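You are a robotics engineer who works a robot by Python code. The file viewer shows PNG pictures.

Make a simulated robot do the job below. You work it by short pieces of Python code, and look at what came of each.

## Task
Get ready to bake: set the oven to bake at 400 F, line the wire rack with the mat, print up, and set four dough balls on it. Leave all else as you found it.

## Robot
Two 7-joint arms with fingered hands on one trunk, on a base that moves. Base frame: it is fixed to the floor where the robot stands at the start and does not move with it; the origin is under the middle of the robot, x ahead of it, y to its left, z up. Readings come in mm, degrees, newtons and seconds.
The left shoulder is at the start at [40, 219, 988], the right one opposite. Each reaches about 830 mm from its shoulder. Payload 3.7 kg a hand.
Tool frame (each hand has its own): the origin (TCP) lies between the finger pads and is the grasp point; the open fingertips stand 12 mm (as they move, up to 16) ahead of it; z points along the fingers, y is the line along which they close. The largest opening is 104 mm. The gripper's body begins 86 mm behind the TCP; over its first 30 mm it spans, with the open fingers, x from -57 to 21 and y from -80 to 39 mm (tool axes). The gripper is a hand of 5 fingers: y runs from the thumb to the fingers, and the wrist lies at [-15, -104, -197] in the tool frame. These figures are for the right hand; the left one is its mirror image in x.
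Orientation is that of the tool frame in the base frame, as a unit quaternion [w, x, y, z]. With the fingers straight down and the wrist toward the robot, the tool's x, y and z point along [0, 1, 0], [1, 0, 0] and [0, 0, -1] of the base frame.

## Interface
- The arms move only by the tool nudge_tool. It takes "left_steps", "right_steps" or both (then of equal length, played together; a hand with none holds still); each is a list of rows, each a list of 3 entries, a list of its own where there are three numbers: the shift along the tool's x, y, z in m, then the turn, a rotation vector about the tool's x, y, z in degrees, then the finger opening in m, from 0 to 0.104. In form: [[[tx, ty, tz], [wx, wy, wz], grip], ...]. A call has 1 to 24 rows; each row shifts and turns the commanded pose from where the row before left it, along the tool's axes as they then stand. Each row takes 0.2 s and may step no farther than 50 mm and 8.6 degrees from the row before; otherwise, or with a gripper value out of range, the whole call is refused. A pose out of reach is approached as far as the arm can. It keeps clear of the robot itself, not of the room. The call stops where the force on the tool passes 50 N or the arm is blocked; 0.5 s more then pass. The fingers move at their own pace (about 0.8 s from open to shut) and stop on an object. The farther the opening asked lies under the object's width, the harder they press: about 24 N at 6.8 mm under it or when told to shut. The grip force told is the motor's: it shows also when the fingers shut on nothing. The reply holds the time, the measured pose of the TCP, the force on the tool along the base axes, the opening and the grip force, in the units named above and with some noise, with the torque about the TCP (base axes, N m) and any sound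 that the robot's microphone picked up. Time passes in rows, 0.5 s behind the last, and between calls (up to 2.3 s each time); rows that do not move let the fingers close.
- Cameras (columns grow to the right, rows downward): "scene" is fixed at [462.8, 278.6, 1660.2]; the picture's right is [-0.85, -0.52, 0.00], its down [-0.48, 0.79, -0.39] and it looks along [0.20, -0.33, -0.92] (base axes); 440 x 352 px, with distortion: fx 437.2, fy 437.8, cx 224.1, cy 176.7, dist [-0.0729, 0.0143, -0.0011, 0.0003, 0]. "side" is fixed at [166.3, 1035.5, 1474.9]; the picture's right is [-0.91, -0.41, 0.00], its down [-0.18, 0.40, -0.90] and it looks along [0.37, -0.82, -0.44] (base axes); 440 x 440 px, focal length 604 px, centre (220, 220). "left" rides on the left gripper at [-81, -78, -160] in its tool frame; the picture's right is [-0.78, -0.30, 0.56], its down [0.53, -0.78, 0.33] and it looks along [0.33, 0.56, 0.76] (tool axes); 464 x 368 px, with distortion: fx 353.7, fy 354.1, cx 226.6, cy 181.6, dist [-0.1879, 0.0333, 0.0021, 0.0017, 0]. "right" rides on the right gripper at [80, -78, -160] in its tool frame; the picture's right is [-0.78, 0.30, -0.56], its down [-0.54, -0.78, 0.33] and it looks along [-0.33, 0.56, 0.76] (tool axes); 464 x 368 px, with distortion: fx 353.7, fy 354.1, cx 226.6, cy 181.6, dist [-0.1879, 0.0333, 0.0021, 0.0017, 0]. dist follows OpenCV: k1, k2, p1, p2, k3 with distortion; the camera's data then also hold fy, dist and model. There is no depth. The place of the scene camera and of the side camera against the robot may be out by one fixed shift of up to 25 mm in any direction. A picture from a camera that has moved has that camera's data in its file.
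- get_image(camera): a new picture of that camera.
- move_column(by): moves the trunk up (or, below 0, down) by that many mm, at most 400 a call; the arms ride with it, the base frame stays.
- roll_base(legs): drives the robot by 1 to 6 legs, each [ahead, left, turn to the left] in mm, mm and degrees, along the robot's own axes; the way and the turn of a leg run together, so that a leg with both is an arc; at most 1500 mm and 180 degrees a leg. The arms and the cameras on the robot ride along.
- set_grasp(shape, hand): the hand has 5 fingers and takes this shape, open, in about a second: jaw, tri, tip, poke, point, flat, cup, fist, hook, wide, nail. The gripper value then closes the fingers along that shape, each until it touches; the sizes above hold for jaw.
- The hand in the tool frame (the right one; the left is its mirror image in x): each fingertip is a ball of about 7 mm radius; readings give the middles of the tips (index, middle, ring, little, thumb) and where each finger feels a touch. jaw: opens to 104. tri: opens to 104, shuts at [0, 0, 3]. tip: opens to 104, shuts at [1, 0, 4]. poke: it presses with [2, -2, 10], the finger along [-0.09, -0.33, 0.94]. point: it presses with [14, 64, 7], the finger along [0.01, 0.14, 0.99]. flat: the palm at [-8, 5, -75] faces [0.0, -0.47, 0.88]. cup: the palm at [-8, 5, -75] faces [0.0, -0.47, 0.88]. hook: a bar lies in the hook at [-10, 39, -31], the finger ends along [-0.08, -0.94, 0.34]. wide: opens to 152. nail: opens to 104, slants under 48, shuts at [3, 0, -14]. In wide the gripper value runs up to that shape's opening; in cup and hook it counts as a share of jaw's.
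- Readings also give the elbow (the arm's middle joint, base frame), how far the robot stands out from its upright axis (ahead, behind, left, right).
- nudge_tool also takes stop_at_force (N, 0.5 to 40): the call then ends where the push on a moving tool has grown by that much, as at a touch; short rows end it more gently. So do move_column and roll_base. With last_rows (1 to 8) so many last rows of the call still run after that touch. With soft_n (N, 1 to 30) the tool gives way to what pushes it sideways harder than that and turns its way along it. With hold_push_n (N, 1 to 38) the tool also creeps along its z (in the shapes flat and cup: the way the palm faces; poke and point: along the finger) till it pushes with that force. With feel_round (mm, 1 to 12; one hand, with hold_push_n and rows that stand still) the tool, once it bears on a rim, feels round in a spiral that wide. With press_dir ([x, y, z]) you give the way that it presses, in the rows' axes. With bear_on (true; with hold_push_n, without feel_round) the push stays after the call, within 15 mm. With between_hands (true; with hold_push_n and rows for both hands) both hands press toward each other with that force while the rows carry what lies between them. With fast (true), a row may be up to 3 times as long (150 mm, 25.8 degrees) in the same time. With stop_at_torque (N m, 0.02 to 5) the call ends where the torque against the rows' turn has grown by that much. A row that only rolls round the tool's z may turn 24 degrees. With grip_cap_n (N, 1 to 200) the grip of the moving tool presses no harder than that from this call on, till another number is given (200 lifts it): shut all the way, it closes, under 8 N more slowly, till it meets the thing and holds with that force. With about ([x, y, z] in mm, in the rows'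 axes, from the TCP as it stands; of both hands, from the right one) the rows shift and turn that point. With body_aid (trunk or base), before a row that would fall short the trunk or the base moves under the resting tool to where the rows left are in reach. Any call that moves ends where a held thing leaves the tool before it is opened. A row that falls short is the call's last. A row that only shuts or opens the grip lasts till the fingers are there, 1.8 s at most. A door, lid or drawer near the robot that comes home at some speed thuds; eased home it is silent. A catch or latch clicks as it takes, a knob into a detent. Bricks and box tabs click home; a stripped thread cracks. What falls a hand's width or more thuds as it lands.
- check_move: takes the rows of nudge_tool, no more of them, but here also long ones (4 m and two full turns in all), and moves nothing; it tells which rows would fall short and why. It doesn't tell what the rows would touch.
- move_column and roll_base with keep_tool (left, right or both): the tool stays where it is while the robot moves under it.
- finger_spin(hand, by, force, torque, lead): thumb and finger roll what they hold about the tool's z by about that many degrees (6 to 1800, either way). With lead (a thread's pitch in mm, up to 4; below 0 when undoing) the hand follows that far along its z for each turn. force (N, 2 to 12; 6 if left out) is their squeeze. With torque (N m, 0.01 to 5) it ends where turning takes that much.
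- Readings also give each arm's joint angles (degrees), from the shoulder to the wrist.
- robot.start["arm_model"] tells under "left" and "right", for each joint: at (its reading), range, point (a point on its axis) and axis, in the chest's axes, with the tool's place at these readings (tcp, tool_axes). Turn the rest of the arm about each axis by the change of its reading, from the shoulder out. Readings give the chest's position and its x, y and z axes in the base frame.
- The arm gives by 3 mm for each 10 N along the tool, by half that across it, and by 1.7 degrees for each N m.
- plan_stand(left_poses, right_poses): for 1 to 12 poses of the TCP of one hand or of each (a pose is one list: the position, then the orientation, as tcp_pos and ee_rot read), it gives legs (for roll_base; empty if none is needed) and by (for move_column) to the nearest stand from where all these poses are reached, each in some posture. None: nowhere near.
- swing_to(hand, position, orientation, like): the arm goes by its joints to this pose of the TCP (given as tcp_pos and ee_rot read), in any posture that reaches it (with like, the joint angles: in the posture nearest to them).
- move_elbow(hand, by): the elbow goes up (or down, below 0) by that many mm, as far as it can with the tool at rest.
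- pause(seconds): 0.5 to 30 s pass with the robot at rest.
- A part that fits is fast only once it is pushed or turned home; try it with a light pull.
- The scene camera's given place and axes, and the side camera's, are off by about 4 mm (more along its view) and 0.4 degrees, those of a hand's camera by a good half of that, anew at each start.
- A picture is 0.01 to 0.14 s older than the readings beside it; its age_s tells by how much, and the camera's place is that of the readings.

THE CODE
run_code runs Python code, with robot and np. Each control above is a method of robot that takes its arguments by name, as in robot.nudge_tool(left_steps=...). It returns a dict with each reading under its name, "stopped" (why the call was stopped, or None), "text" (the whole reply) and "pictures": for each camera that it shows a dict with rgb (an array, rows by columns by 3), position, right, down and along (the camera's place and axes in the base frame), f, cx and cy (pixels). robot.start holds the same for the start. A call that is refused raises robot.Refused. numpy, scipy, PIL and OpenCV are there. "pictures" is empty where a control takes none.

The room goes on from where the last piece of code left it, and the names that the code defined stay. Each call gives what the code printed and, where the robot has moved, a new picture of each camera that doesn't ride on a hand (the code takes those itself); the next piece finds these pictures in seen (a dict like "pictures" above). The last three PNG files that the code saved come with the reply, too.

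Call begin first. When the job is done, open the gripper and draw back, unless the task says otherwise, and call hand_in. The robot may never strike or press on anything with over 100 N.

Request:
begin()

```text
The code runs in /workdir/runs/start0.
time: 0.0
left_tcp_pos: [372.0, 291.5, 975.3]
left_ee_rot: [-0.001, 0.707, 0.707, 0.001]
left_force: [-0.2, -0.6, 0.2]
left_moment: [-0.03, -0.02, 0.0]
left_finger_gap: 103.5
left_grasp_force: 0.0
left_shape: jaw
left_fingertips: [[-6.5, 57.8, 3.0], [11.6, 58.6, 3.6], [28.2, 60.3, 0.1], [42.8, 56.7, -19.1], [0.1, -59.5, 2.3]]
left_joint angles: [83.1, 68.7, -36.6, 127.6, 85.0, -107.9, 50.9]
left_elbow: [168.9, 510.2, 988.2]
right_tcp_pos: [445.7, -129.2, 1026.3]
right_ee_rot: [0.0, 0.707, 0.707, 0.001]
right_force: [-0.8, -0.4, 1.0]
right_moment: [-0.02, -0.01, 0.01]
right_finger_gap: 103.4
right_grasp_force: 0.1
right_shape: jaw
right_fingertips: [[6.6, 57.6, 3.4], [-11.4, 59.1, 4.2], [-28.1, 59.1, 0.1], [-43.2, 57.2, -18.9], [-0.3, -58.6, 2.3]]
right_joint angles: [118.6, 39.5, -77.9, 108.5, -94.0, 98.5, -112.0]
right_elbow: [264.2, -404.7, 1115.6]
trunk travel left (down, up): [-225.0, 246.0]
robot x, y, heading: [0.3, -2.0, -0.1]
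stands out: [522.0, 428.0, 587.0, 473.0]
chest position: [-0.4, 1.1, 987.5]
chest axes: [[1.0, 0.0, -0.0008], [0.0, 1.0, -0.0008], [0.0008, 0.0008, 1.0]]
at 0 s; pictures: scene, side
```

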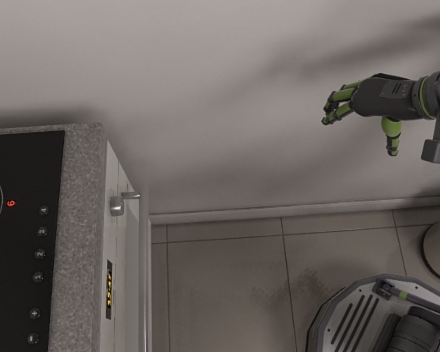

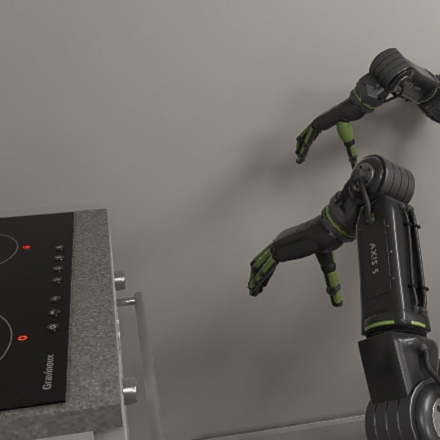

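```python
from PIL import Image
import cv2, json
print({k:v for k,v in robot.start.items() if k not in('pictures','text')})
def save(p,name,scale=2):
    im=Image.fromarray(p['rgb']); im=im.resize((im.width*scale,im.height*scale),Image.LANCZOS); im.save(name)
def shot(c,name=None,scale=2):
    r=robot.get_image(camera=c); p=r['pictures'][c]
    save(p,name or c+'.png',scale); return p
pl=shot('left'); pr=shot('right')
print({k:v for k,v in pl.items() if k!='rgb'})
print({k:v for k,v in pr.items() if k!='rgb'})
print([m for m in dir(robot) if not m.startswith('_')])
```

```text
{'stopped': None, 'time': 0.0, 'left_tcp_pos': [372.0, 291.5, 975.3], 'left_ee_rot': [-0.001, 0.707, 0.707, 0.001], 'left_force': [-0.2, -0.6, 0.2], 'left_moment': [-0.03, -0.02, 0.0], 'left_finger_gap': 103.5, 'left_grasp_force': 0.0, 'left_shape': 'jaw', 'left_fingertips': [[-6.5, 57.8, 3.0], [11.6, 58.6, 3.6], [28.2, 60.3, 0.1], [42.8, 56.7, -19.1], [0.1, -59.5, 2.3]], 'left_joint angles': [83.1, 68.7, -36.6, 127.6, 85.0, -107.9, 50.9], 'left_elbow': [168.9, 510.2, 988.2], 'right_tcp_pos': [445.7, -129.2, 1026.3], 'right_ee_rot': [0.0, 0.707, 0.707, 0.001], 'right_force': [-0.8, -0.4, 1.0], 'right_moment': [-0.02, -0.01, 0.01], 'right_finger_gap': 103.4, 'right_grasp_force': 0.1, 'right_shape': 'jaw', 'right_fingertips': [[6.6, 57.6, 3.4], [-11.4, 59.1, 4.2], [-28.1, 59.1, 0.1], [-43.2, 57.2, -18.9], [-0.3, -58.6, 2.3]], 'right_joint angles': [118.6, 39.5, -77.9, 108.5, -94.0, 98.5, -112.0], 'right_elbow': [264.2, -404.7, 1115.6], 'trunk travel left (down, up)': [-225.0, 246.0], 'robot x, y, heading': [0.3, -2.0, -0.1], 'stands out': [522.0, 428.0, 587.0, 473.0], 'chest position': [-0.4, 1.1, 987.5], 'chest axes': [[1.0, 0.0, -0.0008], [0.0, 1.0, -0.0008], [0.0008, 0.0008, 1.0]], 'arm_model': {'left':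 {'at': [83.11, 68.73, -36.64, 127.57, 84.99, -107.89, 50.9], 'range': [[-66.0, 170.0], [-23.0, 147.0], [-147.0, 147.0], [2.0, 144.0], [-164.0, 164.0], [-115.0, 115.0], [-172.0, 172.0]], 'point': [[39.2, 149.9, 0.7], [39.2, 218.4, 0.8], [73.5, 307.1, -3.3], [166.4, 509.6, 1.9], [207.6, 452.4, 66.8], [266.1, 305.0, 187.2], [299.2, 305.1, 143.3]], 'axis': [[0.0, -1.0, -0.0008], [0.1191, -0.0008, 0.9929], [-0.3603, -0.9319, 0.0425], [0.6713, -0.2906, -0.6818], [-0.2937, 0.7403, -0.6047], [-0.6193, -0.6293, -0.4695], [-0.6027, -0.0022, 0.7979]], 'slides': [False, False, False, False, False, False, False], 'tcp': [370.7, 290.6, -10.0], 'tool_axes': [[0.0001, 1.0, 0.0029], [1.0, -0.0001, 0.0011], [0.0011, 0.0029, -1.0]]}, 'right': {'at': [118.63, 39.55, -77.86, 108.5, -94.04, 98.46, -111.98], 'range': [[-66.0, 170.0], [-23.0, 147.0], [-147.0, 147.0], [2.0, 144.0], [-164.0, 164.0], [-115.0, 115.0], [-172.0, 172.0]], 'point': [[39.2, -151.4, 0.5], [39.2, -219.9, 0.5], [103.6, -280.5, 35.6], [262.7, -406.9, 127.3], [297.8, -328.3, 169.4], [339.1, -145.8, 237.4], [372.3, -145.8, 193.5]], 'axis': [[0.0, -1.0, -0.0008], [0.4799, 0.0007, -0.8773], [0.6765, -0.637, 0.3695], [-0.5866, -0.1628, 0.7933], [0.2075, 0.9167, 0.3415], [-0.7396, 0.3755, -0.5585], [0.6027, 0.0003, -0.7979]], 'slides': [False, False, False, False, False, False, False], 'tcp': [443.8, -130.7, 40.3], 'tool_axes': [[0.001, 1.0, 0.0011], [1.0, -0.001, 0.0011], [0.0011, 0.0011, -1.0]]}}}
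{'position': array([ 294.5,  211.4, 1135.3]), 'right': array([-0.2966, -0.7749, -0.5581]), 'down': array([-0.7763,  0.536 , -0.3316]), 'along': array([ 0.5562,  0.335 , -0.7605]), 'f': 353.7, 'cx': 226.6, 'cy': 181.6, 'fy': 354.1, 'dist': array([-0.1879,  0.0333,  0.0021,  0.0017,  0.    ]), 'model': 'radial', 'age_s': 0.045}
{'position': array([ 367.5,  -49.2, 1184. ]), 'right': array([ 0.2968, -0.7761,  0.5562]), 'down': array([-0.7778, -0.5345, -0.3308]), 'along': array([ 0.554 , -0.3344, -0.7623]), 'f': 353.7, 'cx': 226.6, 'cy': 181.6, 'fy': 354.1, 'dist': array([-0.1879,  0.0333,  0.0021,  0.0017,  0.    ]), 'model': 'radial', 'age_s': 0.04}
['Refused', 'start']
at 0 s; pictures: left.png, right.png
```

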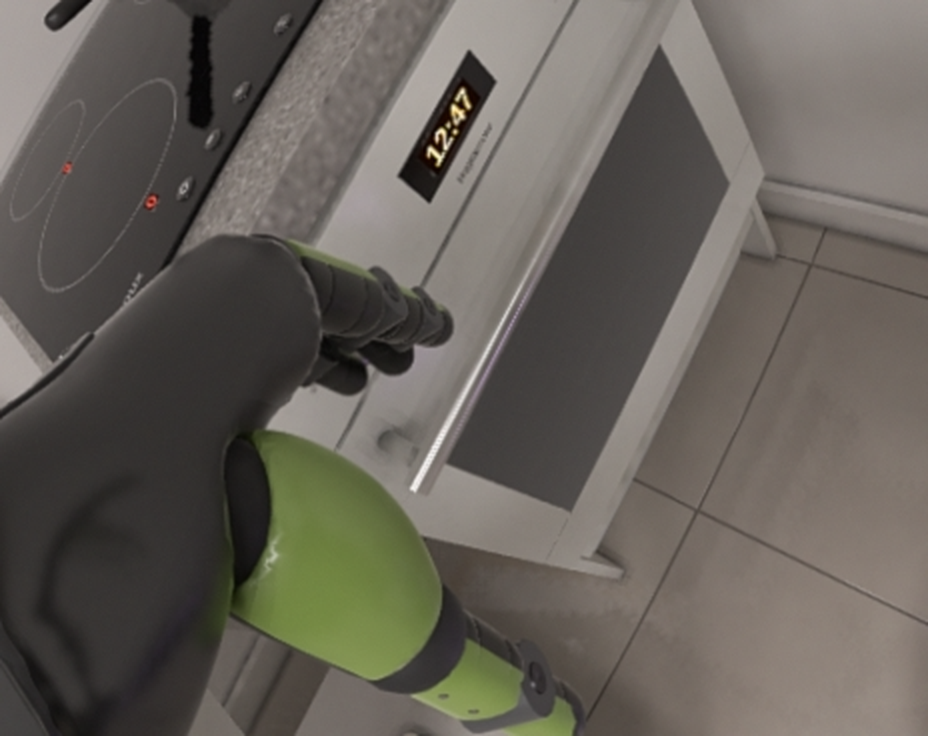

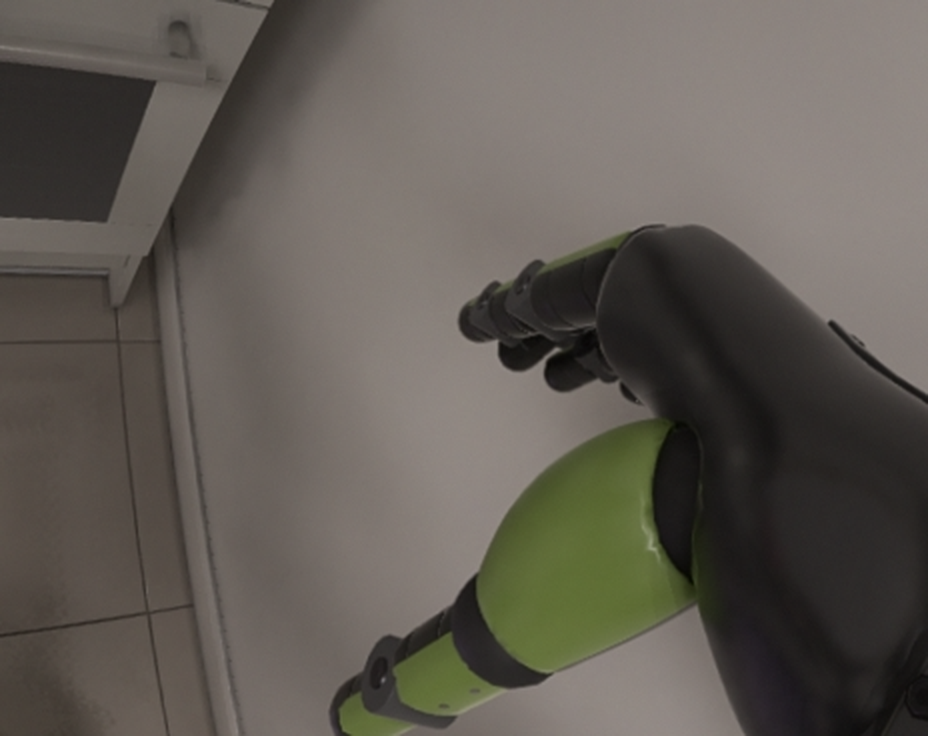

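```python
from scipy.spatial.transform import Rotation as Rot, Slerp
np.set_printoptions(precision=3,suppress=True)
def q2R(q): return Rot.from_quat([q[1],q[2],q[3],q[0]]).as_matrix()
def R2q(R):
    x,y,z,w=Rot.from_matrix(R).as_quat(); return [float(w),float(x),float(y),float(z)]
def unit(v): v=np.array(v,float); return v/np.linalg.norm(v)
def Kd(p):
    return np.array([[p['f'],0,p['cx']],[0,p.get('fy',p['f']),p['cy']],[0,0,1.]]), np.array(p.get('dist',np.zeros(5)) if p.get('dist') is not None else np.zeros(5),float)
def camR(p): return np.array([p['right'],p['down'],p['along']],float).T
def ray(p,u,v):
    K,d=Kd(p)
    n=cv2.undistortPointsIter(np.array([[[u,v]]],float),K,d,None,None,(3,100,1e-9))[0,0]
    return np.array(p['position'],float), unit(camR(p)@np.array([n[0],n[1],1]))
def hit(p,u,v,z):
    o,d=ray(p,u,v); return o+d*(z-o[2])/d[2]
def hitp(p,u,v,P0,n):
    o,d=ray(p,u,v); return o+d*((np.array(P0)-o)@n)/(d@n)
def proj(p,P):
    K,d=Kd(p); P=np.atleast_2d(np.array(P,float))
    c=(P-np.array(p['position']))@camR(p)
    return cv2.projectPoints(c,np.zeros(3),np.zeros(3),K,d)[0][:,0,:]
def tri(*obs):
    A=np.zeros((3,3));b=np.zeros(3);rs=[]
    for p,u,v in obs:
        o,d=ray(p,u,v);M=np.eye(3)-np.outer(d,d);A+=M;b+=M@o;rs.append((o,M))
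    X=np.linalg.solve(A,b); return X,[round(float(np.linalg.norm(M@(X-o))),1) for o,M in rs]
sc=robot.start['pictures']['scene']; sd=robot.start['pictures']['side']
save(sc,'sc.png',3); save(sd,'sd.png',3)
print(hit(sc,152,224,0),hit(sc,430,205,0))
print(tri((sc,101,123),(sd,107,209)))
print(tri((sc,117,206),(sd,120,281)))
print(hit(pl,622/2,577/2,0),hit(pl,776/2,257/2,0),hit(pr,115/2,308/2,0))
```

```text
[966.417   0.574   0.   ] [  46.538 -651.       0.   ]
(array([895.152,  35.348, 908.945]), [1.5, 1.5])
(array([803.591, 140.895, 805.824]), [2.8, 2.8])
[570.598 564.894   0.   ] [920.042  72.694   0.   ] [914.576  67.554   0.   ]
at 0 s; pictures: sc.png, sd.png
```

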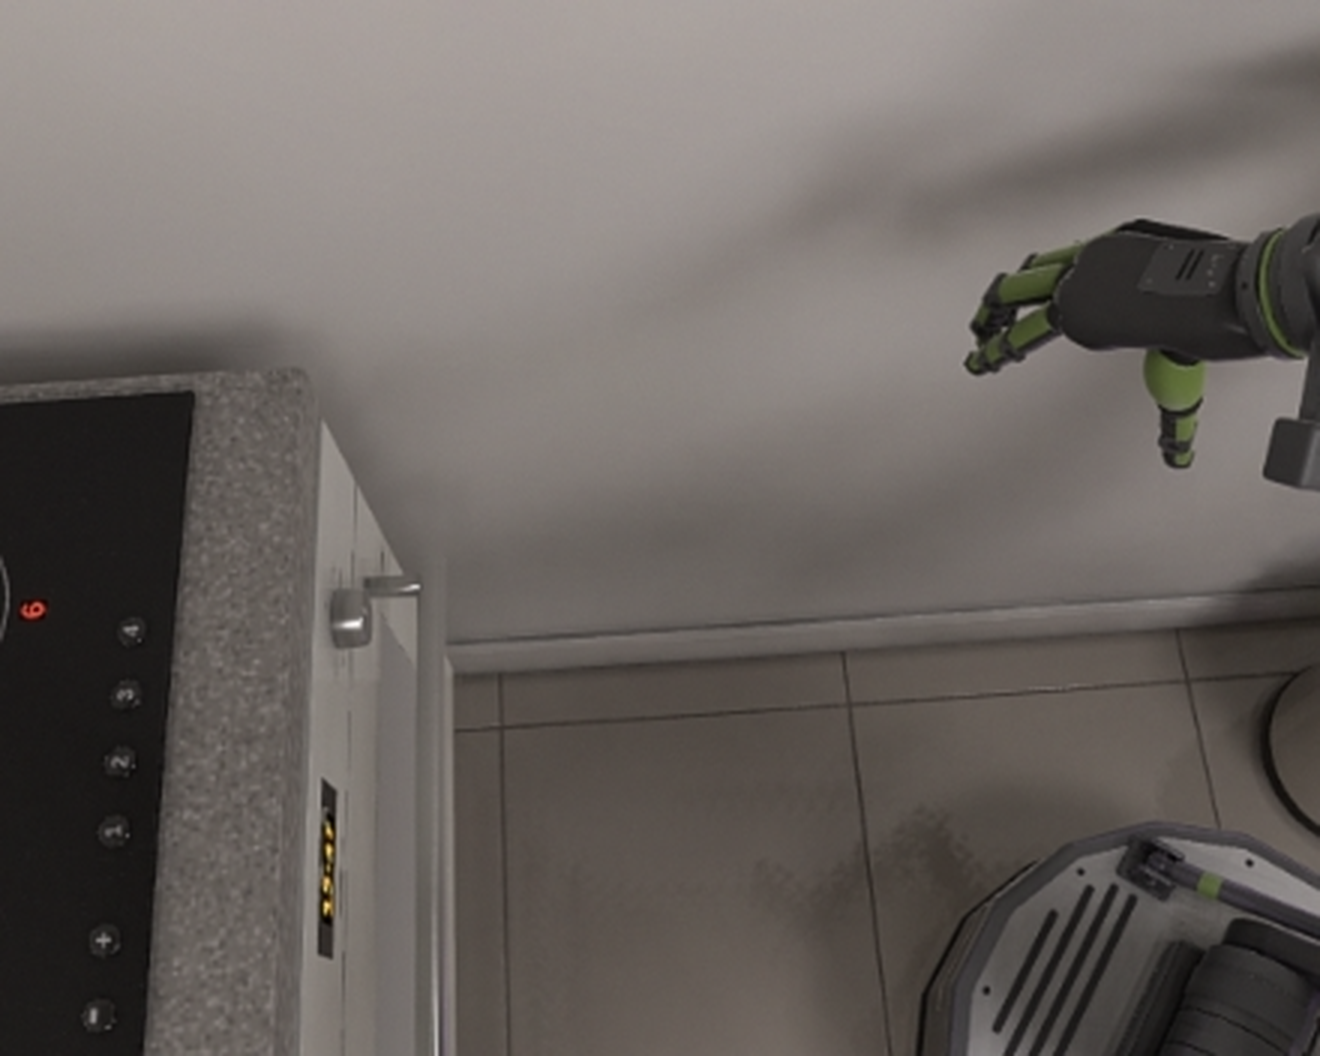

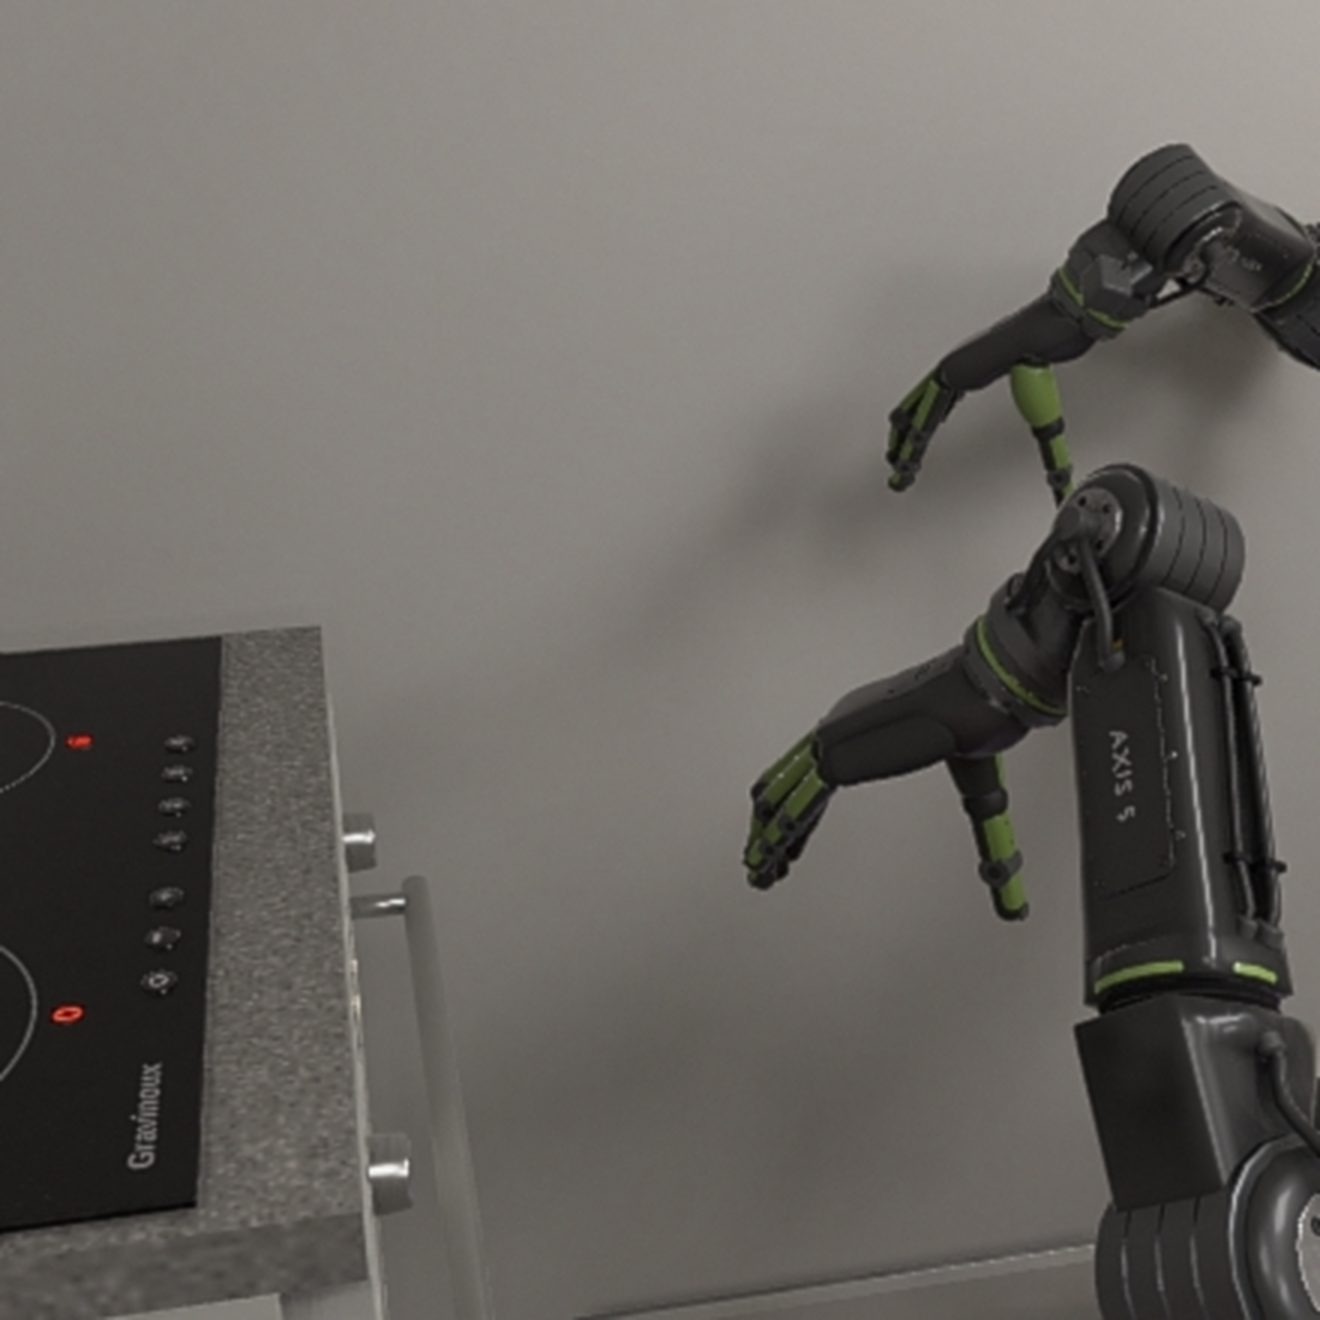

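```python
S={'r':robot.start}
def upd(r):
    if 'left_tcp_pos' in r: S['r']=r
    return r
def pose(h):
    r=S['r']; return np.array(r[h+'_tcp_pos'],float), q2R(r[h+'_ee_rot'])
G={'left':0.104,'right':0.104}
def brief(r,h=None):
    for hh in ([h] if h else ['left','right']):
        print(hh,'t',r['time'],'pos',r[hh+'_tcp_pos'],'q',r[hh+'_ee_rot'],'F',r[hh+'_force'],'M',r[hh+'_moment'],'gap',r[hh+'_finger_gap'],'gf',r[hh+'_grasp_force'],'j',r[hh+'_joint angles'],'elb',r[hh+'_elbow'])
    known=set(robot.start.keys())
    ex={k:v for k,v in r.items() if k not in known}
    if r.get('stopped') or ex: print('  STOP:',r.get('stopped'),ex)
def mkrows(p0,R0,way,g,step=40,ang=7.5):
    rows=[];p=np.array(p0,float);R=R0
    for w in way:
        p1=np.array(w[0],float);R1=w[1] if w[1] is not None else R
        gg=w[2] if len(w)>2 else g
        rv=Rot.from_matrix(R.T@R1).as_rotvec()
        n=int(max(1,np.ceil(np.linalg.norm(p1-p)/step),np.ceil(np.degrees(np.linalg.norm(rv))/ang)))
        dp=(p1-p)/n
        for i in range(n):
            rows.append([(R.T@dp/1000).tolist(),np.degrees(rv/n).tolist(),float(gg)])
            R=R@Rot.from_rotvec(rv/n).as_matrix()
        p=p1;g=gg
    return rows
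def chk(h,way,step=40,ang=7.5):
    p0,R0=pose(h); rows=mkrows(p0,R0,way,G[h],4000,170)
    r=robot.check_move(**{h+'_steps':rows}); return r['text']
def path(h,way,step=40,ang=7.5,quiet=False,**kw):
    p0,R0=pose(h); rows=mkrows(p0,R0,way,G[h],step,ang)
    for i in range(0,len(rows),24):
        r=upd(robot.nudge_tool(**{h+'_steps':rows[i:i+24]},**kw))
        G[h]=rows[i:i+24][-1][2]
        if r.get('stopped'): break
    if not quiet or r.get('stopped'): brief(r,h)
    e=np.linalg.norm(pose(h)[0]-np.array(way[-1][0]))
    if e>4: print('  off by',round(e,1))
    return r
def go(h,p,R=None,g=None,**kw):
    return path(h,[(p,R,G[h] if g is None else g)],**kw)
def grip(h,g,n=1,**kw):
    G[h]=g
    r=upd(robot.nudge_tool(**{h+'_steps':[[[0,0,0],[0,0,0],g]]*n},**kw)); brief(r,h); return r
def Rz(a): return Rot.from_euler('z',a,degrees=True).as_matrix()
def Rax(ax,a): return Rot.from_rotvec(unit(ax)*np.radians(a)).as_matrix()
RD=np.array([[0,1,0],[1,0,0],[0,0,-1.]]).T
CAM={}
for h,p in (('left',pl),('right',pr)):
    p0,R0=pose(h); CAM[h]=(R0.T@(p['position']-p0),R0.T@camR(p))
print(CAM)
r=upd(robot.move_column(by=200)); print(r['text'])
p0,R0=pose('left')
R1=Rz(35)@Rax([0,1,0],-30)@RD
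print(chk('left',[(p0+[0,60,80],R1)]))
```

```text
{'left': (array([ -79.647,  -77.5  , -160.226]), array([[-0.776,  0.535,  0.333],
       [-0.297, -0.776,  0.556],
       [ 0.556,  0.333,  0.761]])), 'right': (array([  80.223,  -77.977, -157.697]), array([[-0.775, -0.535, -0.335],
       [ 0.298, -0.778,  0.553],
       [-0.557,  0.329,  0.763]]))}
time: 3.0
left_tcp_pos: [372.2, 291.8, 1175.5]
left_ee_rot: [-0.002, 0.707, 0.707, 0.0]
left_force: [0.2, 0.5, 0.5]
left_moment: [-0.03, 0.01, 0.01]
left_finger_gap: 103.5
left_grasp_force: 0.1
left_shape: jaw
left_fingertips: [[-6.5, 57.8, 3.0], [11.6, 58.6, 3.6], [28.2, 60.3, 0.1], [42.8, 56.7, -19.1], [0.1, -59.5, 2.3]]
left_joint angles: [83.3, 68.7, -36.3, 127.5, 85.3, -108.3, 50.9]
left_elbow: [169.4, 510.5, 1186.0]
right_tcp_pos: [445.7, -128.2, 1227.0]
right_ee_rot: [0.0, 0.707, 0.707, 0.0]
right_force: [0.4, -0.8, -0.4]
right_moment: [-0.01, -0.01, 0.0]
right_finger_gap: 103.4
right_grasp_force: 0.0
right_shape: jaw
right_fingertips: [[6.6, 57.6, 3.4], [-11.4, 59.1, 4.2], [-28.1, 59.1, 0.1], [-43.2, 57.2, -18.9], [-0.3, -58.6, 2.3]]
right_joint angles: [118.9, 39.5, -77.9, 108.4, -93.8, 98.6, -111.9]
right_elbow: [260.8, -406.1, 1310.7]
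trunk travel left (down, up): [-425.0, 46.0]
robot x, y, heading: [0.3, -2.0, -0.1]
stands out: [522.0, 328.0, 587.0, 472.0]
chest position: [3.3, 0.4, 1186.8]
chest axes: [[1.0, 0.0, -0.0016], [0.0, 1.0, -0.0008], [0.0016, 0.0008, 1.0]]
every row is in reach
left fingertips at the last pose, as now bent (base frame): [[417.0, 376.0, 1284.0], [408.0, 391.0, 1283.0], [398.0, 404.0, 1287.0], [379.0, 409.0, 1302.0], [330.0, 323.0, 1226.0]]
at 3 s; pictures: scene, side
```

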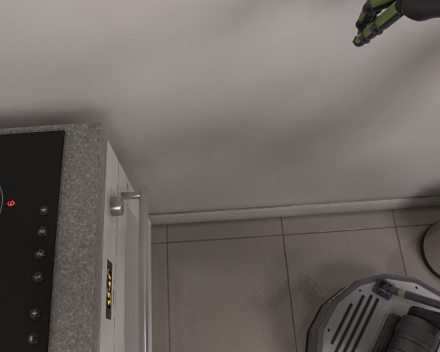

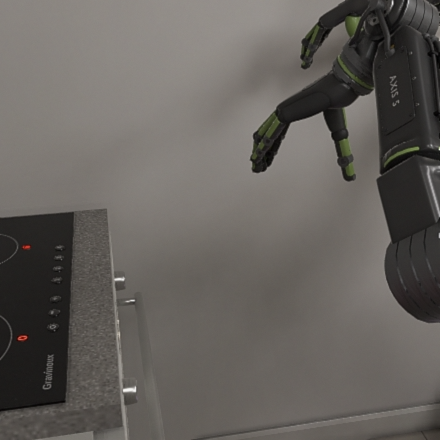

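```python
def upright(p,name=None,f=600,size=(1000,1000),along=None,up=(0,0,1)):
    a=unit(p['along'] if along is None else along); r=unit(np.cross(a,up)); d=np.cross(a,r)
    V=np.array([r,d,a]).T
    K,dist=Kd(p); Kn=np.array([[f,0,size[0]/2],[0,f,size[1]/2],[0,0,1.]])
    mx,my=cv2.initUndistortRectifyMap(K,dist,V.T@camR(p),Kn,size,cv2.CV_32FC1)
    uu,vv=np.meshgrid(np.arange(size[0]),np.arange(size[1]))
    dd=np.stack([(uu-size[0]/2)/f,(vv-size[1]/2)/f,np.ones_like(uu,float)],-1)@(camR(p).T@V).T
    bad=(dd[...,2]<=0.05)|(np.hypot(dd[...,0],dd[...,1])>1.3*dd[...,2])
    im=cv2.remap(p['rgb'],mx,my,cv2.INTER_CUBIC); im[bad]=0
    q=dict(rgb=im,position=np.array(p['position']),right=r,down=d,along=a,f=f,cx=size[0]/2,cy=size[1]/2)
    if name: Image.fromarray(im).save(name)
    return q
def cap(h): return robot.get_image(camera=h)['pictures'][h]
go('left',p0+[0,60,80],R1)
pa=cap('left'); qa=upright(pa,'a.png')
R2=Rz(75)@Rax([0,1,0],-30)@RD
print(chk('left',[(np.array([280,480,1270]),R2)]))
```

```text
left t 5.6 pos [370.7, 352.5, 1256.0] q [0.119, 0.445, 0.857, 0.231] F [0.2, -0.5, -0.3] M [0.02, -0.01, 0.03] gap 103.9 gf 0.1 j [133.1, 72.2, -84.0, 138.9, 63.1, -115.4, 79.4] elb [123.9, 514.9, 1270.6]
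  STOP: None {"left joints allow a turn about the tool's z of": [250.0, 0.0]}
left hand would fall short: row 1 (row 1: joint 1, 6 at its end (1 is at the shoulder); short by 109.0 mm and 28.0 degrees; another posture of the arm reaches the last pose; with body_aid the robot looks for a place from which the rows are in reach)
left fingertips at the last pose, as now bent (base frame): [[300.0, 527.0, 1297.0], [284.0, 533.0, 1296.0], [267.0, 537.0, 1300.0], [250.0, 529.0, 1315.0], [268.0, 431.0, 1239.0]]
at 6 s; pictures: scene, side, a.png
```

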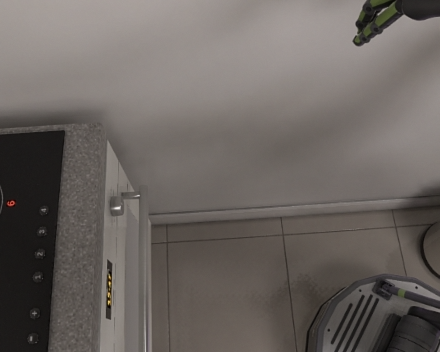

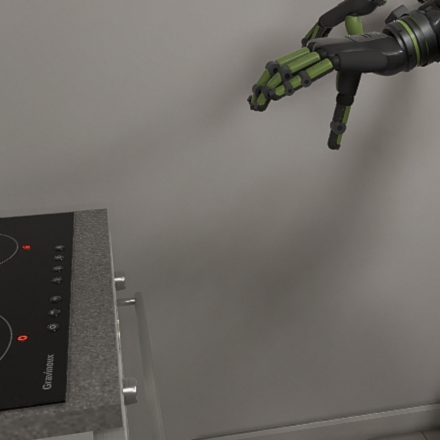

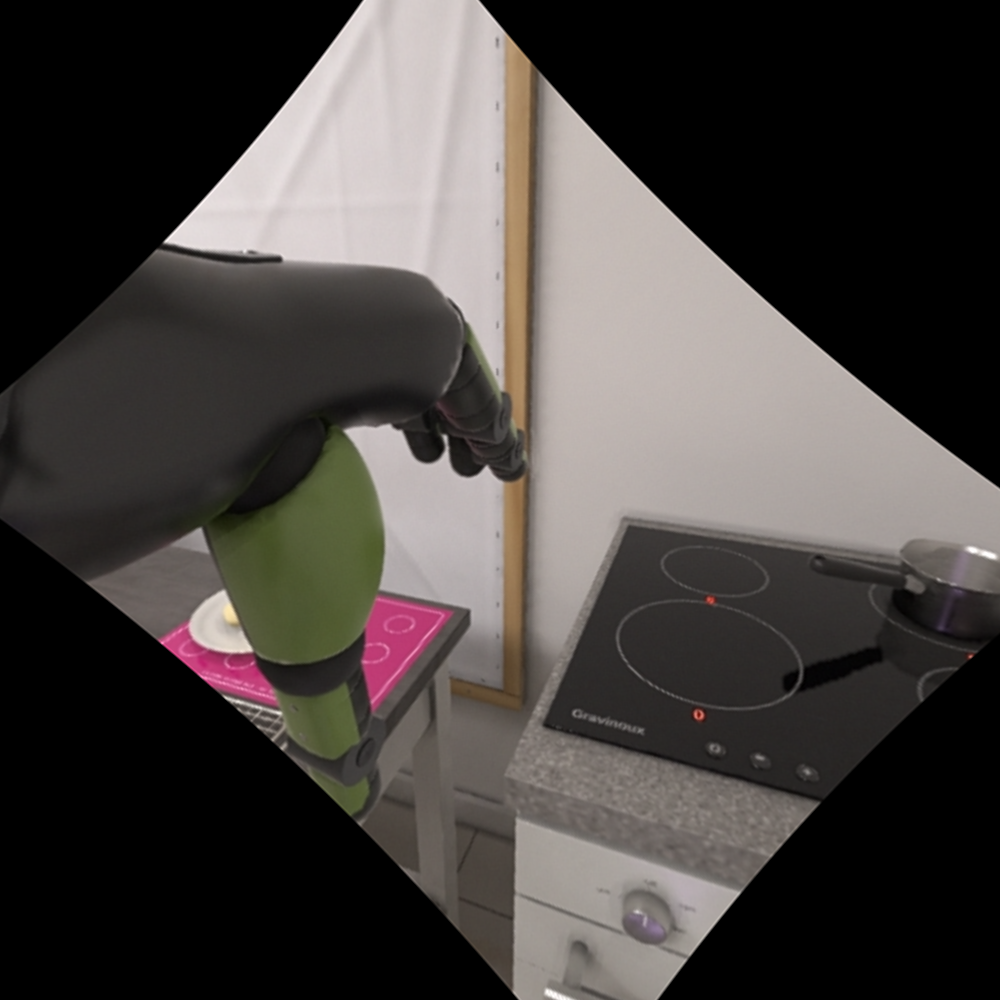

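```python
TH=35.3
RM=Rz(TH)
def W(u,v,z): return RM@np.array([u,v,z],float)
def U(p): return RM.T@np.array(p,float)
for uv in [(422,245),(440,275),(440,220)]: print('round',U(hit(sc,*uv,0)),U(hit(sc,*uv,200)))
for uv in [(308,345),(383,274),(330,300)]: print('base',U(hit(sc,*uv,150)),U(hit(sc,*uv,250)))
for z in (700,750,800): print('table',U(hit(qa,470,610,z)),U(hit(qa,375,710,z)))
print('counter',U(hit(qa,507,772,909)),U(hit(qa,622,517,909)))
for P,R in [(W(480,250,1230),Rz(70)@Rax([0,1,0],-10)@RD),(W(450,330,1230),Rz(80)@Rax([0,1,0],-10)@RD),(W(520,300,1200),Rz(70)@RD)]:
    print(chk('left',[(P,R)]))
print(U(pose('left')[0]))
```

```text
round [-265.008 -396.981    0.   ] [-168.187 -353.984  200.   ]
round [-308.253 -275.287    0.   ] [-206.223 -246.949  200.   ]
round [-363.765 -492.256    0.   ] [-255.048 -437.781  200.   ]
base [262.527 -64.004 150.   ] [280.814 -62.418 250.   ]
base [ -30.074 -274.224  150.   ] [   7.588 -258.718  250.   ]
base [ 168.579 -201.603  150.   ] [ 193.087 -190.906  250.   ]
table [1292.884  412.453  700.   ] [980.165 437.327 700.   ]
table [1221.678  380.429  750.   ] [932.786 403.408 750.   ]
table [1150.471  348.406  800.   ] [885.408 369.489 800.   ]
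counter [754.776 136.327 909.   ] [1380.582  141.95   909.   ]
left hand would fall short: row 1 (row 1: joint 1, 6 at its end (1 is at the shoulder); short by 126.0 mm and 28.0 degrees; another posture of the arm reaches the last pose; with body_aid the robot looks for a place from which the rows are in reach)
left fingertips at the last pose, as now bent (base frame): [[274.0, 532.0, 1238.0], [258.0, 539.0, 1237.0], [242.0, 546.0, 1241.0], [226.0, 545.0, 1259.0], [229.0, 426.0, 1218.0]]
left hand would fall short: row 1 (row 1: joint 1, 6 at its end (1 is at the shoulder); short by 210.0 mm and 39.0 degrees; another posture of the arm reaches the last pose; with body_aid the robot looks for a place from which the rows are in reach)
left fingertips at the last pose, as now bent (base frame): [[194.0, 584.0, 1237.0], [177.0, 588.0, 1236.0], [161.0, 592.0, 1240.0], [145.0, 588.0, 1258.0], [168.0, 472.0, 1218.0]]
left hand would fall short: row 1 (row 1: joint 1, 6 at its end (1 is at the shoulder); short by 160.0 mm and 32.0 degrees; another posture of the arm reaches the last pose; with body_aid the robot looks for a place from which the rows are in reach)
left fingertips at the last pose, as now bent (base frame): [[278.0, 597.0, 1197.0], [262.0, 603.0, 1196.0], [247.0, 610.0, 1200.0], [232.0, 613.0, 1219.0], [232.0, 489.0, 1198.0]]
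[ 506.237   73.477 1256.   ]
at 6 s; pictures: scene, side
```

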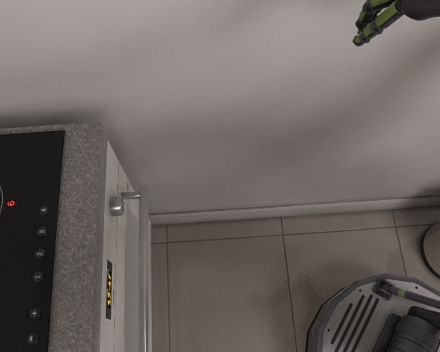

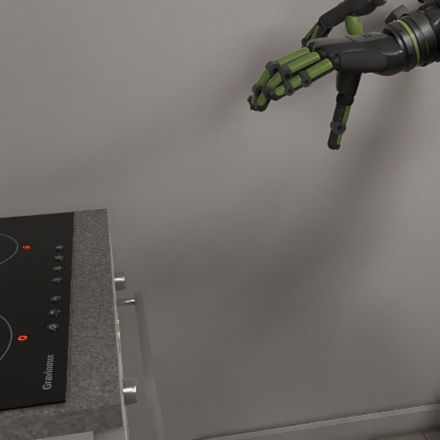

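```python
r=upd(robot.roll_base(legs=[[30,80,0],[0,0,35]])); brief(r); print(r['robot x, y, heading'],r['stands out'])
pa=cap('left'); qa=upright(pa,'a.png')
pb=cap('right'); qb=upright(pb,'b.png')
```

```text
left t 8.5 pos [132.7, 579.9, 1257.2] q [0.045, 0.168, 0.951, 0.255] F [0.0, 0.1, 1.1] M [-0.02, 0.0, 0.0] gap 103.9 gf 0.2 j [133.1, 72.1, -83.9, 138.7, 63.1, -115.3, 79.3] elb [-164.4, 570.0, 1267.6]
right t 8.5 pos [469.6, 230.8, 1227.6] q [0.001, 0.462, 0.887, -0.001] F [0.2, -0.1, -0.1] M [0.01, 0.0, 0.03] gap 103.4 gf 0.1 j [118.5, 39.5, -77.7, 108.4, -94.1, 98.7, -112.0] elb [480.7, -99.5, 1310.4]
[32.7, 76.0, 35.0] [522.0, 326.0, 579.0, 473.0]
at 8 s; pictures: scene, side, a.png, b.png
```

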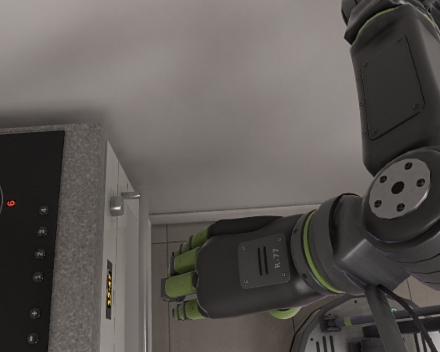

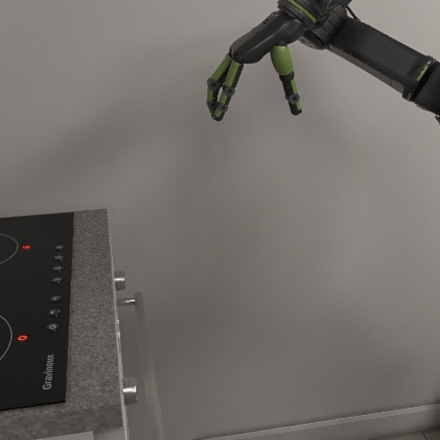

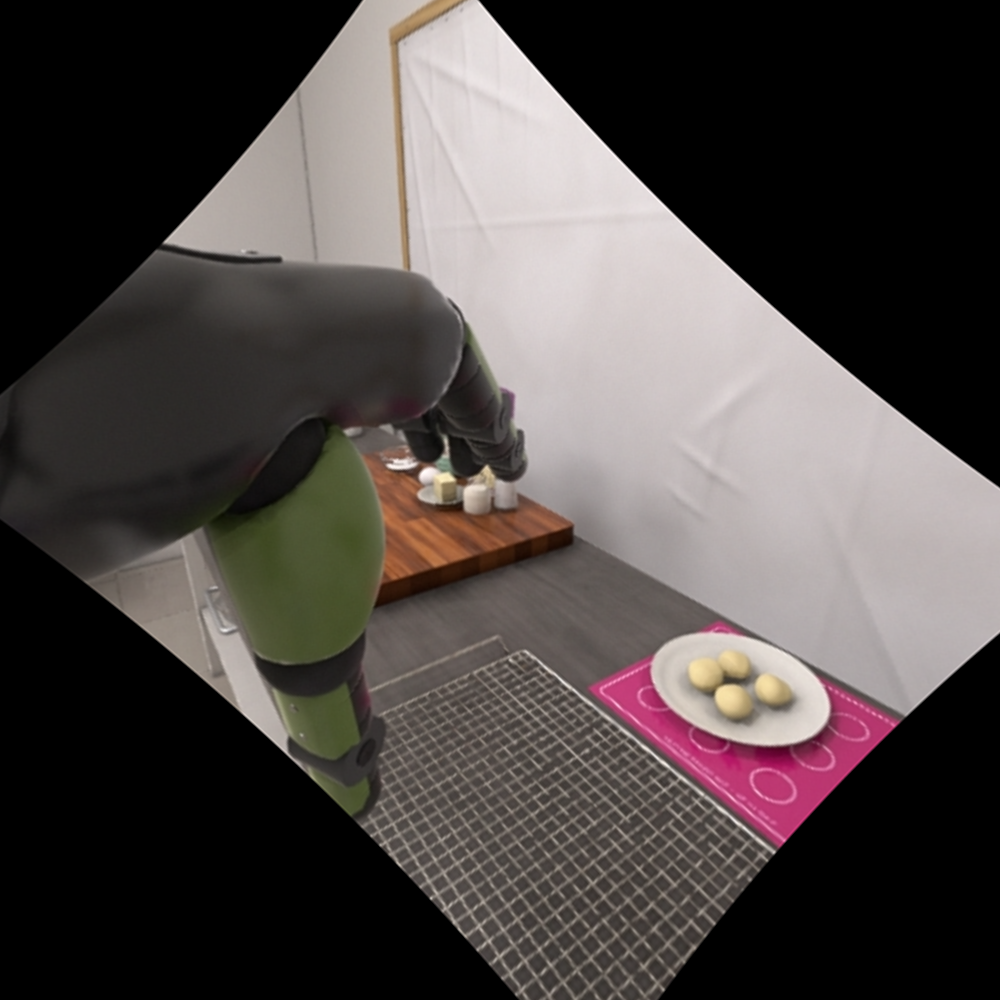

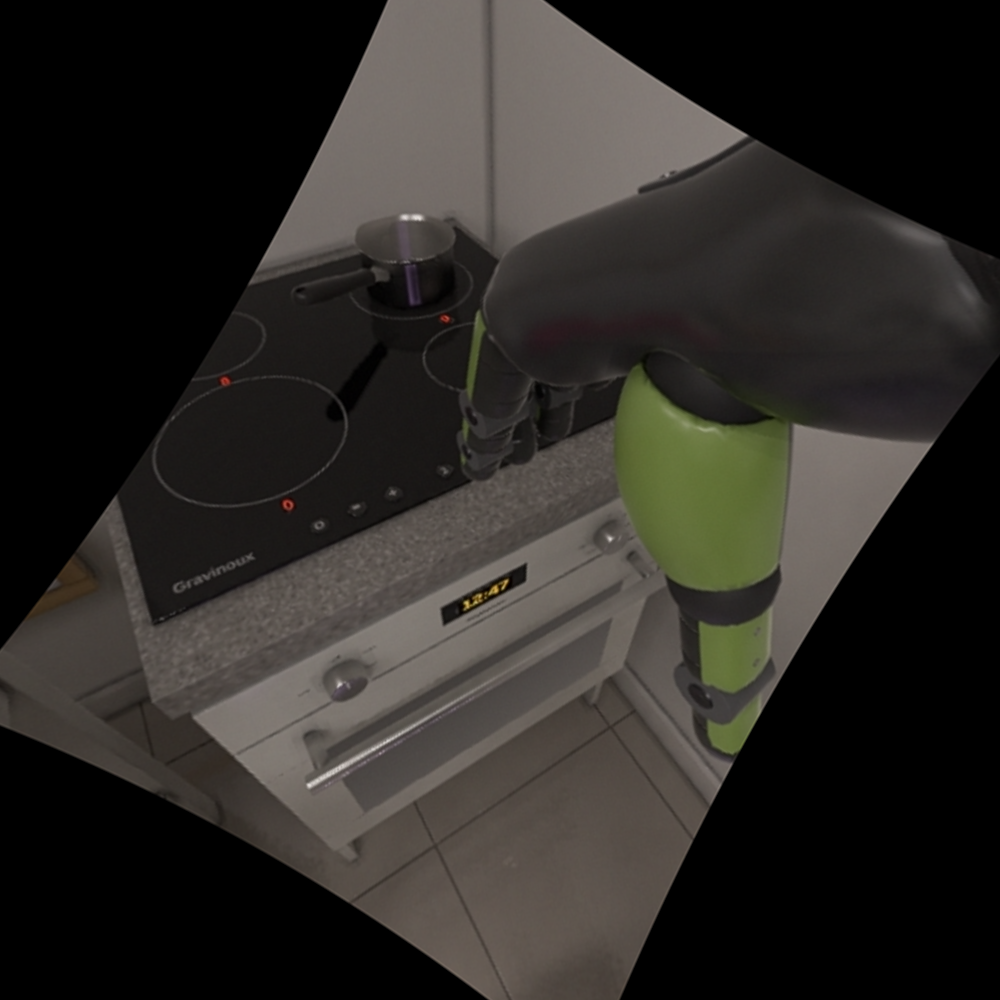

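```python
def tU(*o):
    X,e=tri(*o); print(U(X),e); return U(X)
tU((qb,346,681),(sd,131,391))
tU((qb,611,537),(sd,120,281),(sc,117,206))
tU((qb,310,787),(pl,420/2,490/2))
tU((sc,143,196),(sd,138,301))
tU((qb,485,595),(sc,109,290),(pl,447/2,127/2))
tU((qb,151,700),(sd,118,406))
for z in (720,750,780): print('rack',U(hit(qa,525,650,z+20)),'mat',U(hit(qa,590,689,z)),U(hit(qa,718,622,z)),'plate',U(hit(qa,741,690,z+15)))
print(U(pose('right')[0]),U(pose('left')[0]))
```

```text
[731.958  -3.176 812.045] [0.0, 0.0]
[ 737.46  -346.467  807.166] [2.7, 2.9, 3.6]
[694.135  73.264 711.973] [0.2, 0.2]
[ 700.122 -402.931  715.77 ] [1.4, 1.4]
[ 750.824 -175.704  806.904] [3.3, 3.3, 2.3]
[749.366 136.596 912.05 ] [1.4, 1.4]
rack [874.767 917.527 740.   ] mat [916.284 799.927 720.   ] [1241.254  805.792  720.   ] plate [1094.554  654.4    735.   ]
rack [850.11  884.829 770.   ] mat [890.446 773.801 750.   ] [1200.094  779.39   750.   ] plate [1059.483  634.671  765.   ]
rack [825.454 852.131 800.   ] mat [864.607 747.676 780.   ] [1158.933  752.988  780.   ] plate [1024.413  614.941  795.   ]
[ 516.628  -82.997 1227.6  ] [ 443.401  396.596 1257.2  ]
at 8 s; pictures: none, as the robot has not moved
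```

```python
def align(a,b):
    a=unit(a);b=unit(b);ax=np.cross(a,b);s=np.linalg.norm(ax)
    return np.eye(3) if s<1e-9 else Rot.from_rotvec(ax/s*np.arctan2(s,a@b)).as_matrix()
def lookpose(h,target,d,dist,Rpref,px=None):
    c,Rc=CAM[h]
    if px is None: px=(150,150) if h=='right' else (310,150)
    rt=Rc@unit([(px[0]-226.6)/340,(px[1]-181.6)/340,1])
    R=align(Rpref@rt,d)@Rpref
    return np.array(target)-unit(d)*dist-R@c,R
RDr=RM@RD
r=upd(robot.move_column(by=-170)); brief(r)
KL=W(735,-3,810); KR=W(737,-347,808)
P,R=lookpose('right',KL,W(1,0,-0.2),270,RDr)
print(U(P),RM.T@R); print(chk('right',[(P,R)]))
```

```text
left t 11.2 pos [131.4, 579.5, 1087.4] q [0.045, 0.168, 0.951, 0.256] F [-0.2, -0.6, 0.5] M [0.0, -0.01, -0.01] gap 103.9 gf 0.0 j [132.9, 72.0, -83.9, 138.6, 63.0, -115.3, 79.3] elb [-164.5, 571.2, 1099.7]
right t 11.2 pos [468.1, 228.0, 1058.3] q [0.001, 0.462, 0.887, 0.0] F [0.0, 0.6, 0.3] M [0.02, 0.01, 0.02] gap 103.4 gf 0.0 j [118.6, 39.5, -77.7, 108.4, -94.1, 98.7, -112.1] elb [480.0, -104.8, 1143.3]
[645.534 -64.776 809.648] [[-0.115  0.696  0.709]
 [ 0.993  0.097  0.066]
 [-0.023  0.712 -0.702]]
right hand would fall short: row 1 (row 1: joint 5 at its end (1 is at the shoulder); short by 77.0 mm and 13.0 degrees; another posture of the arm reaches the last pose; with body_aid the robot looks for a place from which the rows are in reach)
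right fingertips at the last pose, as now bent (base frame): [[591.0, 354.0, 848.0], [604.0, 342.0, 848.0], [613.0, 328.0, 851.0], [612.0, 307.0, 864.0], [535.0, 293.0, 765.0]]
at 11 s; pictures: scene, side
```

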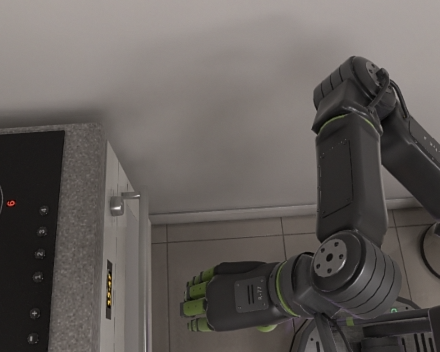

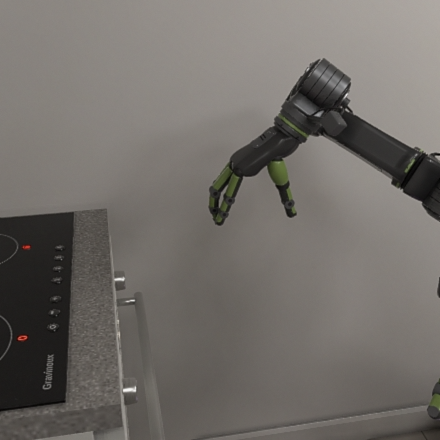

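```python
from scipy.optimize import least_squares
AM=robot.start['arm_model']
def chest(r=None):
    r=r or S['r']; return np.array(r['chest position'],float),np.array(r['chest axes'],float).T
def fk(h,q,ch=None):
    m=AM[h];c,Rc=ch or chest();R=np.eye(3);t=np.zeros(3);pts=[]
    for i in range(7):
        p=np.array(m['point'][i]);pts.append(c+Rc@(R@p+t))
        Ri=Rot.from_rotvec(np.array(m['axis'][i])*np.radians(q[i]-m['at'][i])).as_matrix()
        t=t+R@(p-Ri@p);R=R@Ri
    return c+Rc@(R@np.array(m['tcp'])+t),Rc@R@np.array(m['tool_axes']).T,np.array(pts)
for h in('left','right'):
    p,R,pts=fk(h,S['r'][h+'_joint angles']); print(p-pose(h)[0],np.degrees(Rot.from_matrix(R.T@pose(h)[1]).magnitude()),pts[3]-S['r'][h+'_elbow'])
def ik(h,P,R,q0,ch=None,w=0.02,wm=0.0):
    rg=np.array(AM[h]['range']);mid=rg.mean(1);half=(rg[:,1]-rg[:,0])/2
    def f(q):
        p,Rr,_=fk(h,q,ch)
        return np.r_[p-P,np.degrees(Rot.from_matrix(Rr.T@R).as_rotvec())*4,w*(q-q0),wm*((q-mid)/half)**4]
    q0=np.clip(np.array(q0,float),rg[:,0]+1.1,rg[:,1]-1.1)
    s=least_squares(f,q0,bounds=(rg[:,0]+1,rg[:,1]-1),max_nfev=60)
    return s.x,np.linalg.norm(s.fun[:6])
def sols(h,P,R,ch=None,n=14,show=True):
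    rg=np.array(AM[h]['range']);out=[];rs=np.random.RandomState(0)
    for i in range(n):
        q0=np.array(S['r'][h+'_joint angles']) if i==0 else rg[:,0]+rs.rand(7)*(rg[:,1]-rg[:,0])
        q,e=ik(h,P,R,q0,ch,0.0,3)
        if e<2 and all(np.abs(q-o).max()>20 for o in out):
            out.append(q)
            if show:
                pts=fk(h,q,ch)[2]
                print(np.round(q),'marg',round(min((q-rg[:,0]).min(),(rg[:,1]-q).min())),'elb',np.round(U(pts[3])),'wr',np.round(U(pts[5])))
    return out
s=sols('right',P,R)
print('work poses')
def RK(roll,pitch=0,yaw=0):
    B=np.array([[0,1,0],[0,0,1],[1,0,0.]]).T
    return RM@Rz(yaw)@Rax([0,1,0],pitch)@B@Rz(roll)
for roll in(0,45,90,-45,-90):
    print(roll); sols('right',KL,RK(roll),n=8)
```

```text
[-1.128 -0.875  1.453] 0.07579694219322304 [-1.05   0.307  0.216]
[-1.038 -0.785  0.662] 0.04338623907686941 [-3.021  2.645  2.232]
[  96.   32. -101.   95. -121.   67. -108.] marg 43 elb [ 385. -324. 1046.] wr [ 541.  -79. 1007.]
[ 88.  33. -89.  95.  54. -74.  67.] marg 41 elb [ 384. -327. 1007.] wr [ 541.  -79. 1007.]
[ 51.  13. -33.  95.  19. -99.  34.] marg 16 elb [ 360. -234.  836.] wr [ 541.  -79. 1007.]
work poses
0
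[ 30.  -2. -34.  58.  45.  50. -38.] marg 21 elb [ 281. -152.  753.] wr [538. -18. 706.]
[ 46.  10. -73.  58. -93. -69. 132.] marg 33 elb [ 337. -209.  802.] wr [538. -18. 706.]
45
[ 43.  -4. -59.  50. -84. -79. 158.] marg 14 elb [ 328. -134.  793.] wr [538.  60. 726.]
[ 42.  -4. -59.  50.  96.  79. -22.] marg 19 elb [ 328. -133.  793.] wr [538.  60. 726.]
90
[  84.  -11. -134.   57. -153.   97.   39.] marg 11 elb [413. -98. 971.] wr [538. 101. 795.]
[  75.   -5. -114.   56.    4. -101. -153.] marg 14 elb [ 409. -126.  928.] wr [538. 101. 795.]
-45
[ 30.  11. -36.  72.  27.  23. -53.] marg 34 elb [ 277. -221.  754.] wr [538. -88. 747.]
[ 56.  25. -87.  72. -89. -50. 100.] marg 48 elb [ 353. -288.  855.] wr [538. -87. 747.]
[ 24.  -2. -14.  72. 151. -23. 166.] marg 6 elb [ 253. -157.  736.] wr [538. -87. 747.]
[ 35.  17. -48.  72.  51.  28. -68.] marg 40 elb [ 295. -249.  774.] wr [538. -87. 747.]
-90
[  29.   10.  -25.   85. -123.   21.   56.] marg 33 elb [ 276. -220.  754.] wr [ 538. -107.  825.]
[ 51.  30. -67.  85. -43. -12.  10.] marg 53 elb [ 332. -316.  847.] wr [ 538. -107.  825.]
[ 46.  28. -58.  85. 158.   9. 163.] marg 6 elb [ 320. -305.  824.] wr [ 538. -107.  825.]
[ 44.  27. -56.  85. -13.  -8. -28.] marg 50 elb [ 317. -301.  818.] wr [ 538. -107.  825.]
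at 11 s; pictures: none, as the robot has not moved
```

```python
def handpts(h):
    s=1 if h=='right' else -1
    pts=[[x*s,y,z] for x in(-58,24) for y in(-68,74) for z in(-129,11)]+[[80*s,-78,-160]]
    return np.array(pts,float)
def simswing(h,q1,n=11,q0=None):
    q0=np.array(S['r'][h+'_joint angles']) if q0 is None else np.array(q0)
    for t in np.linspace(0,1,n):
        p,R,pts=fk(h,q0+(np.array(q1)-q0)*t); H=(handpts(h)@R.T+p)@RM
        print(round(t,1),'tcp',np.round(U(p)),'hand',np.round(H.min(0)),np.round(H.max(0)),'elb',np.round(U(pts[3])),'wr',np.round(U(pts[5])))
def swing(h,P,R,like=None):
    kw={} if like is None else dict(like=[float(x) for x in like])
    r=upd(robot.swing_to(hand=h,position=[float(x) for x in P],orientation=R2q(R),**kw)); brief(r,h); return r
simswing('right',s[0],6)
swing('right',P,R,s[0])
pk1=cap('right'); qk1=upright(pk1,'a.png',f=1400,along=KL-pk1['position'])
save(pk1,'b.png')
```

```text
0.0 tcp [ 512.  -84. 1059.] hand [ 435. -143. 1048.] [ 587.   -4. 1219.] elb [ 330. -359. 1146.] wr [ 408.  -98. 1256.]
0.2 tcp [ 551.  -75. 1018.] hand [ 476. -138. 1005.] [ 626.    4. 1180.] elb [ 345. -352. 1128.] wr [ 447.  -91. 1216.]
0.4 tcp [584. -69. 972.] hand [ 511. -134.  958.] [ 660.    9. 1135.] elb [ 357. -345. 1110.] wr [ 481.  -86. 1170.]
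0.6 tcp [612. -66. 921.] hand [ 539. -131.  908.] [ 688.   13. 1084.] elb [ 368. -338. 1089.] wr [ 508.  -82. 1118.]
0.8 tcp [633. -64. 867.] hand [ 558. -127.  854.] [ 708.   15. 1028.] elb [ 378. -331. 1068.] wr [ 528.  -79. 1064.]
1.0 tcp [646. -65. 810.] hand [ 568. -123.  799.] [720.  16. 969.] elb [ 385. -324. 1046.] wr [ 541.  -79. 1007.]
right t 13.4 pos [563.5, 320.0, 810.3] q [0.002, 0.464, 0.886, 0.0] F [0.1, 0.0, 0.1] M [-0.04, 0.02, -0.02] gap 103.9 gf 0.1 j [95.4, 32.3, -99.6, 95.3, -121.4, 68.2, -108.2] elb [502.5, -43.1, 1044.0]
at 13 s; pictures: scene, side, a.png, b.png
```

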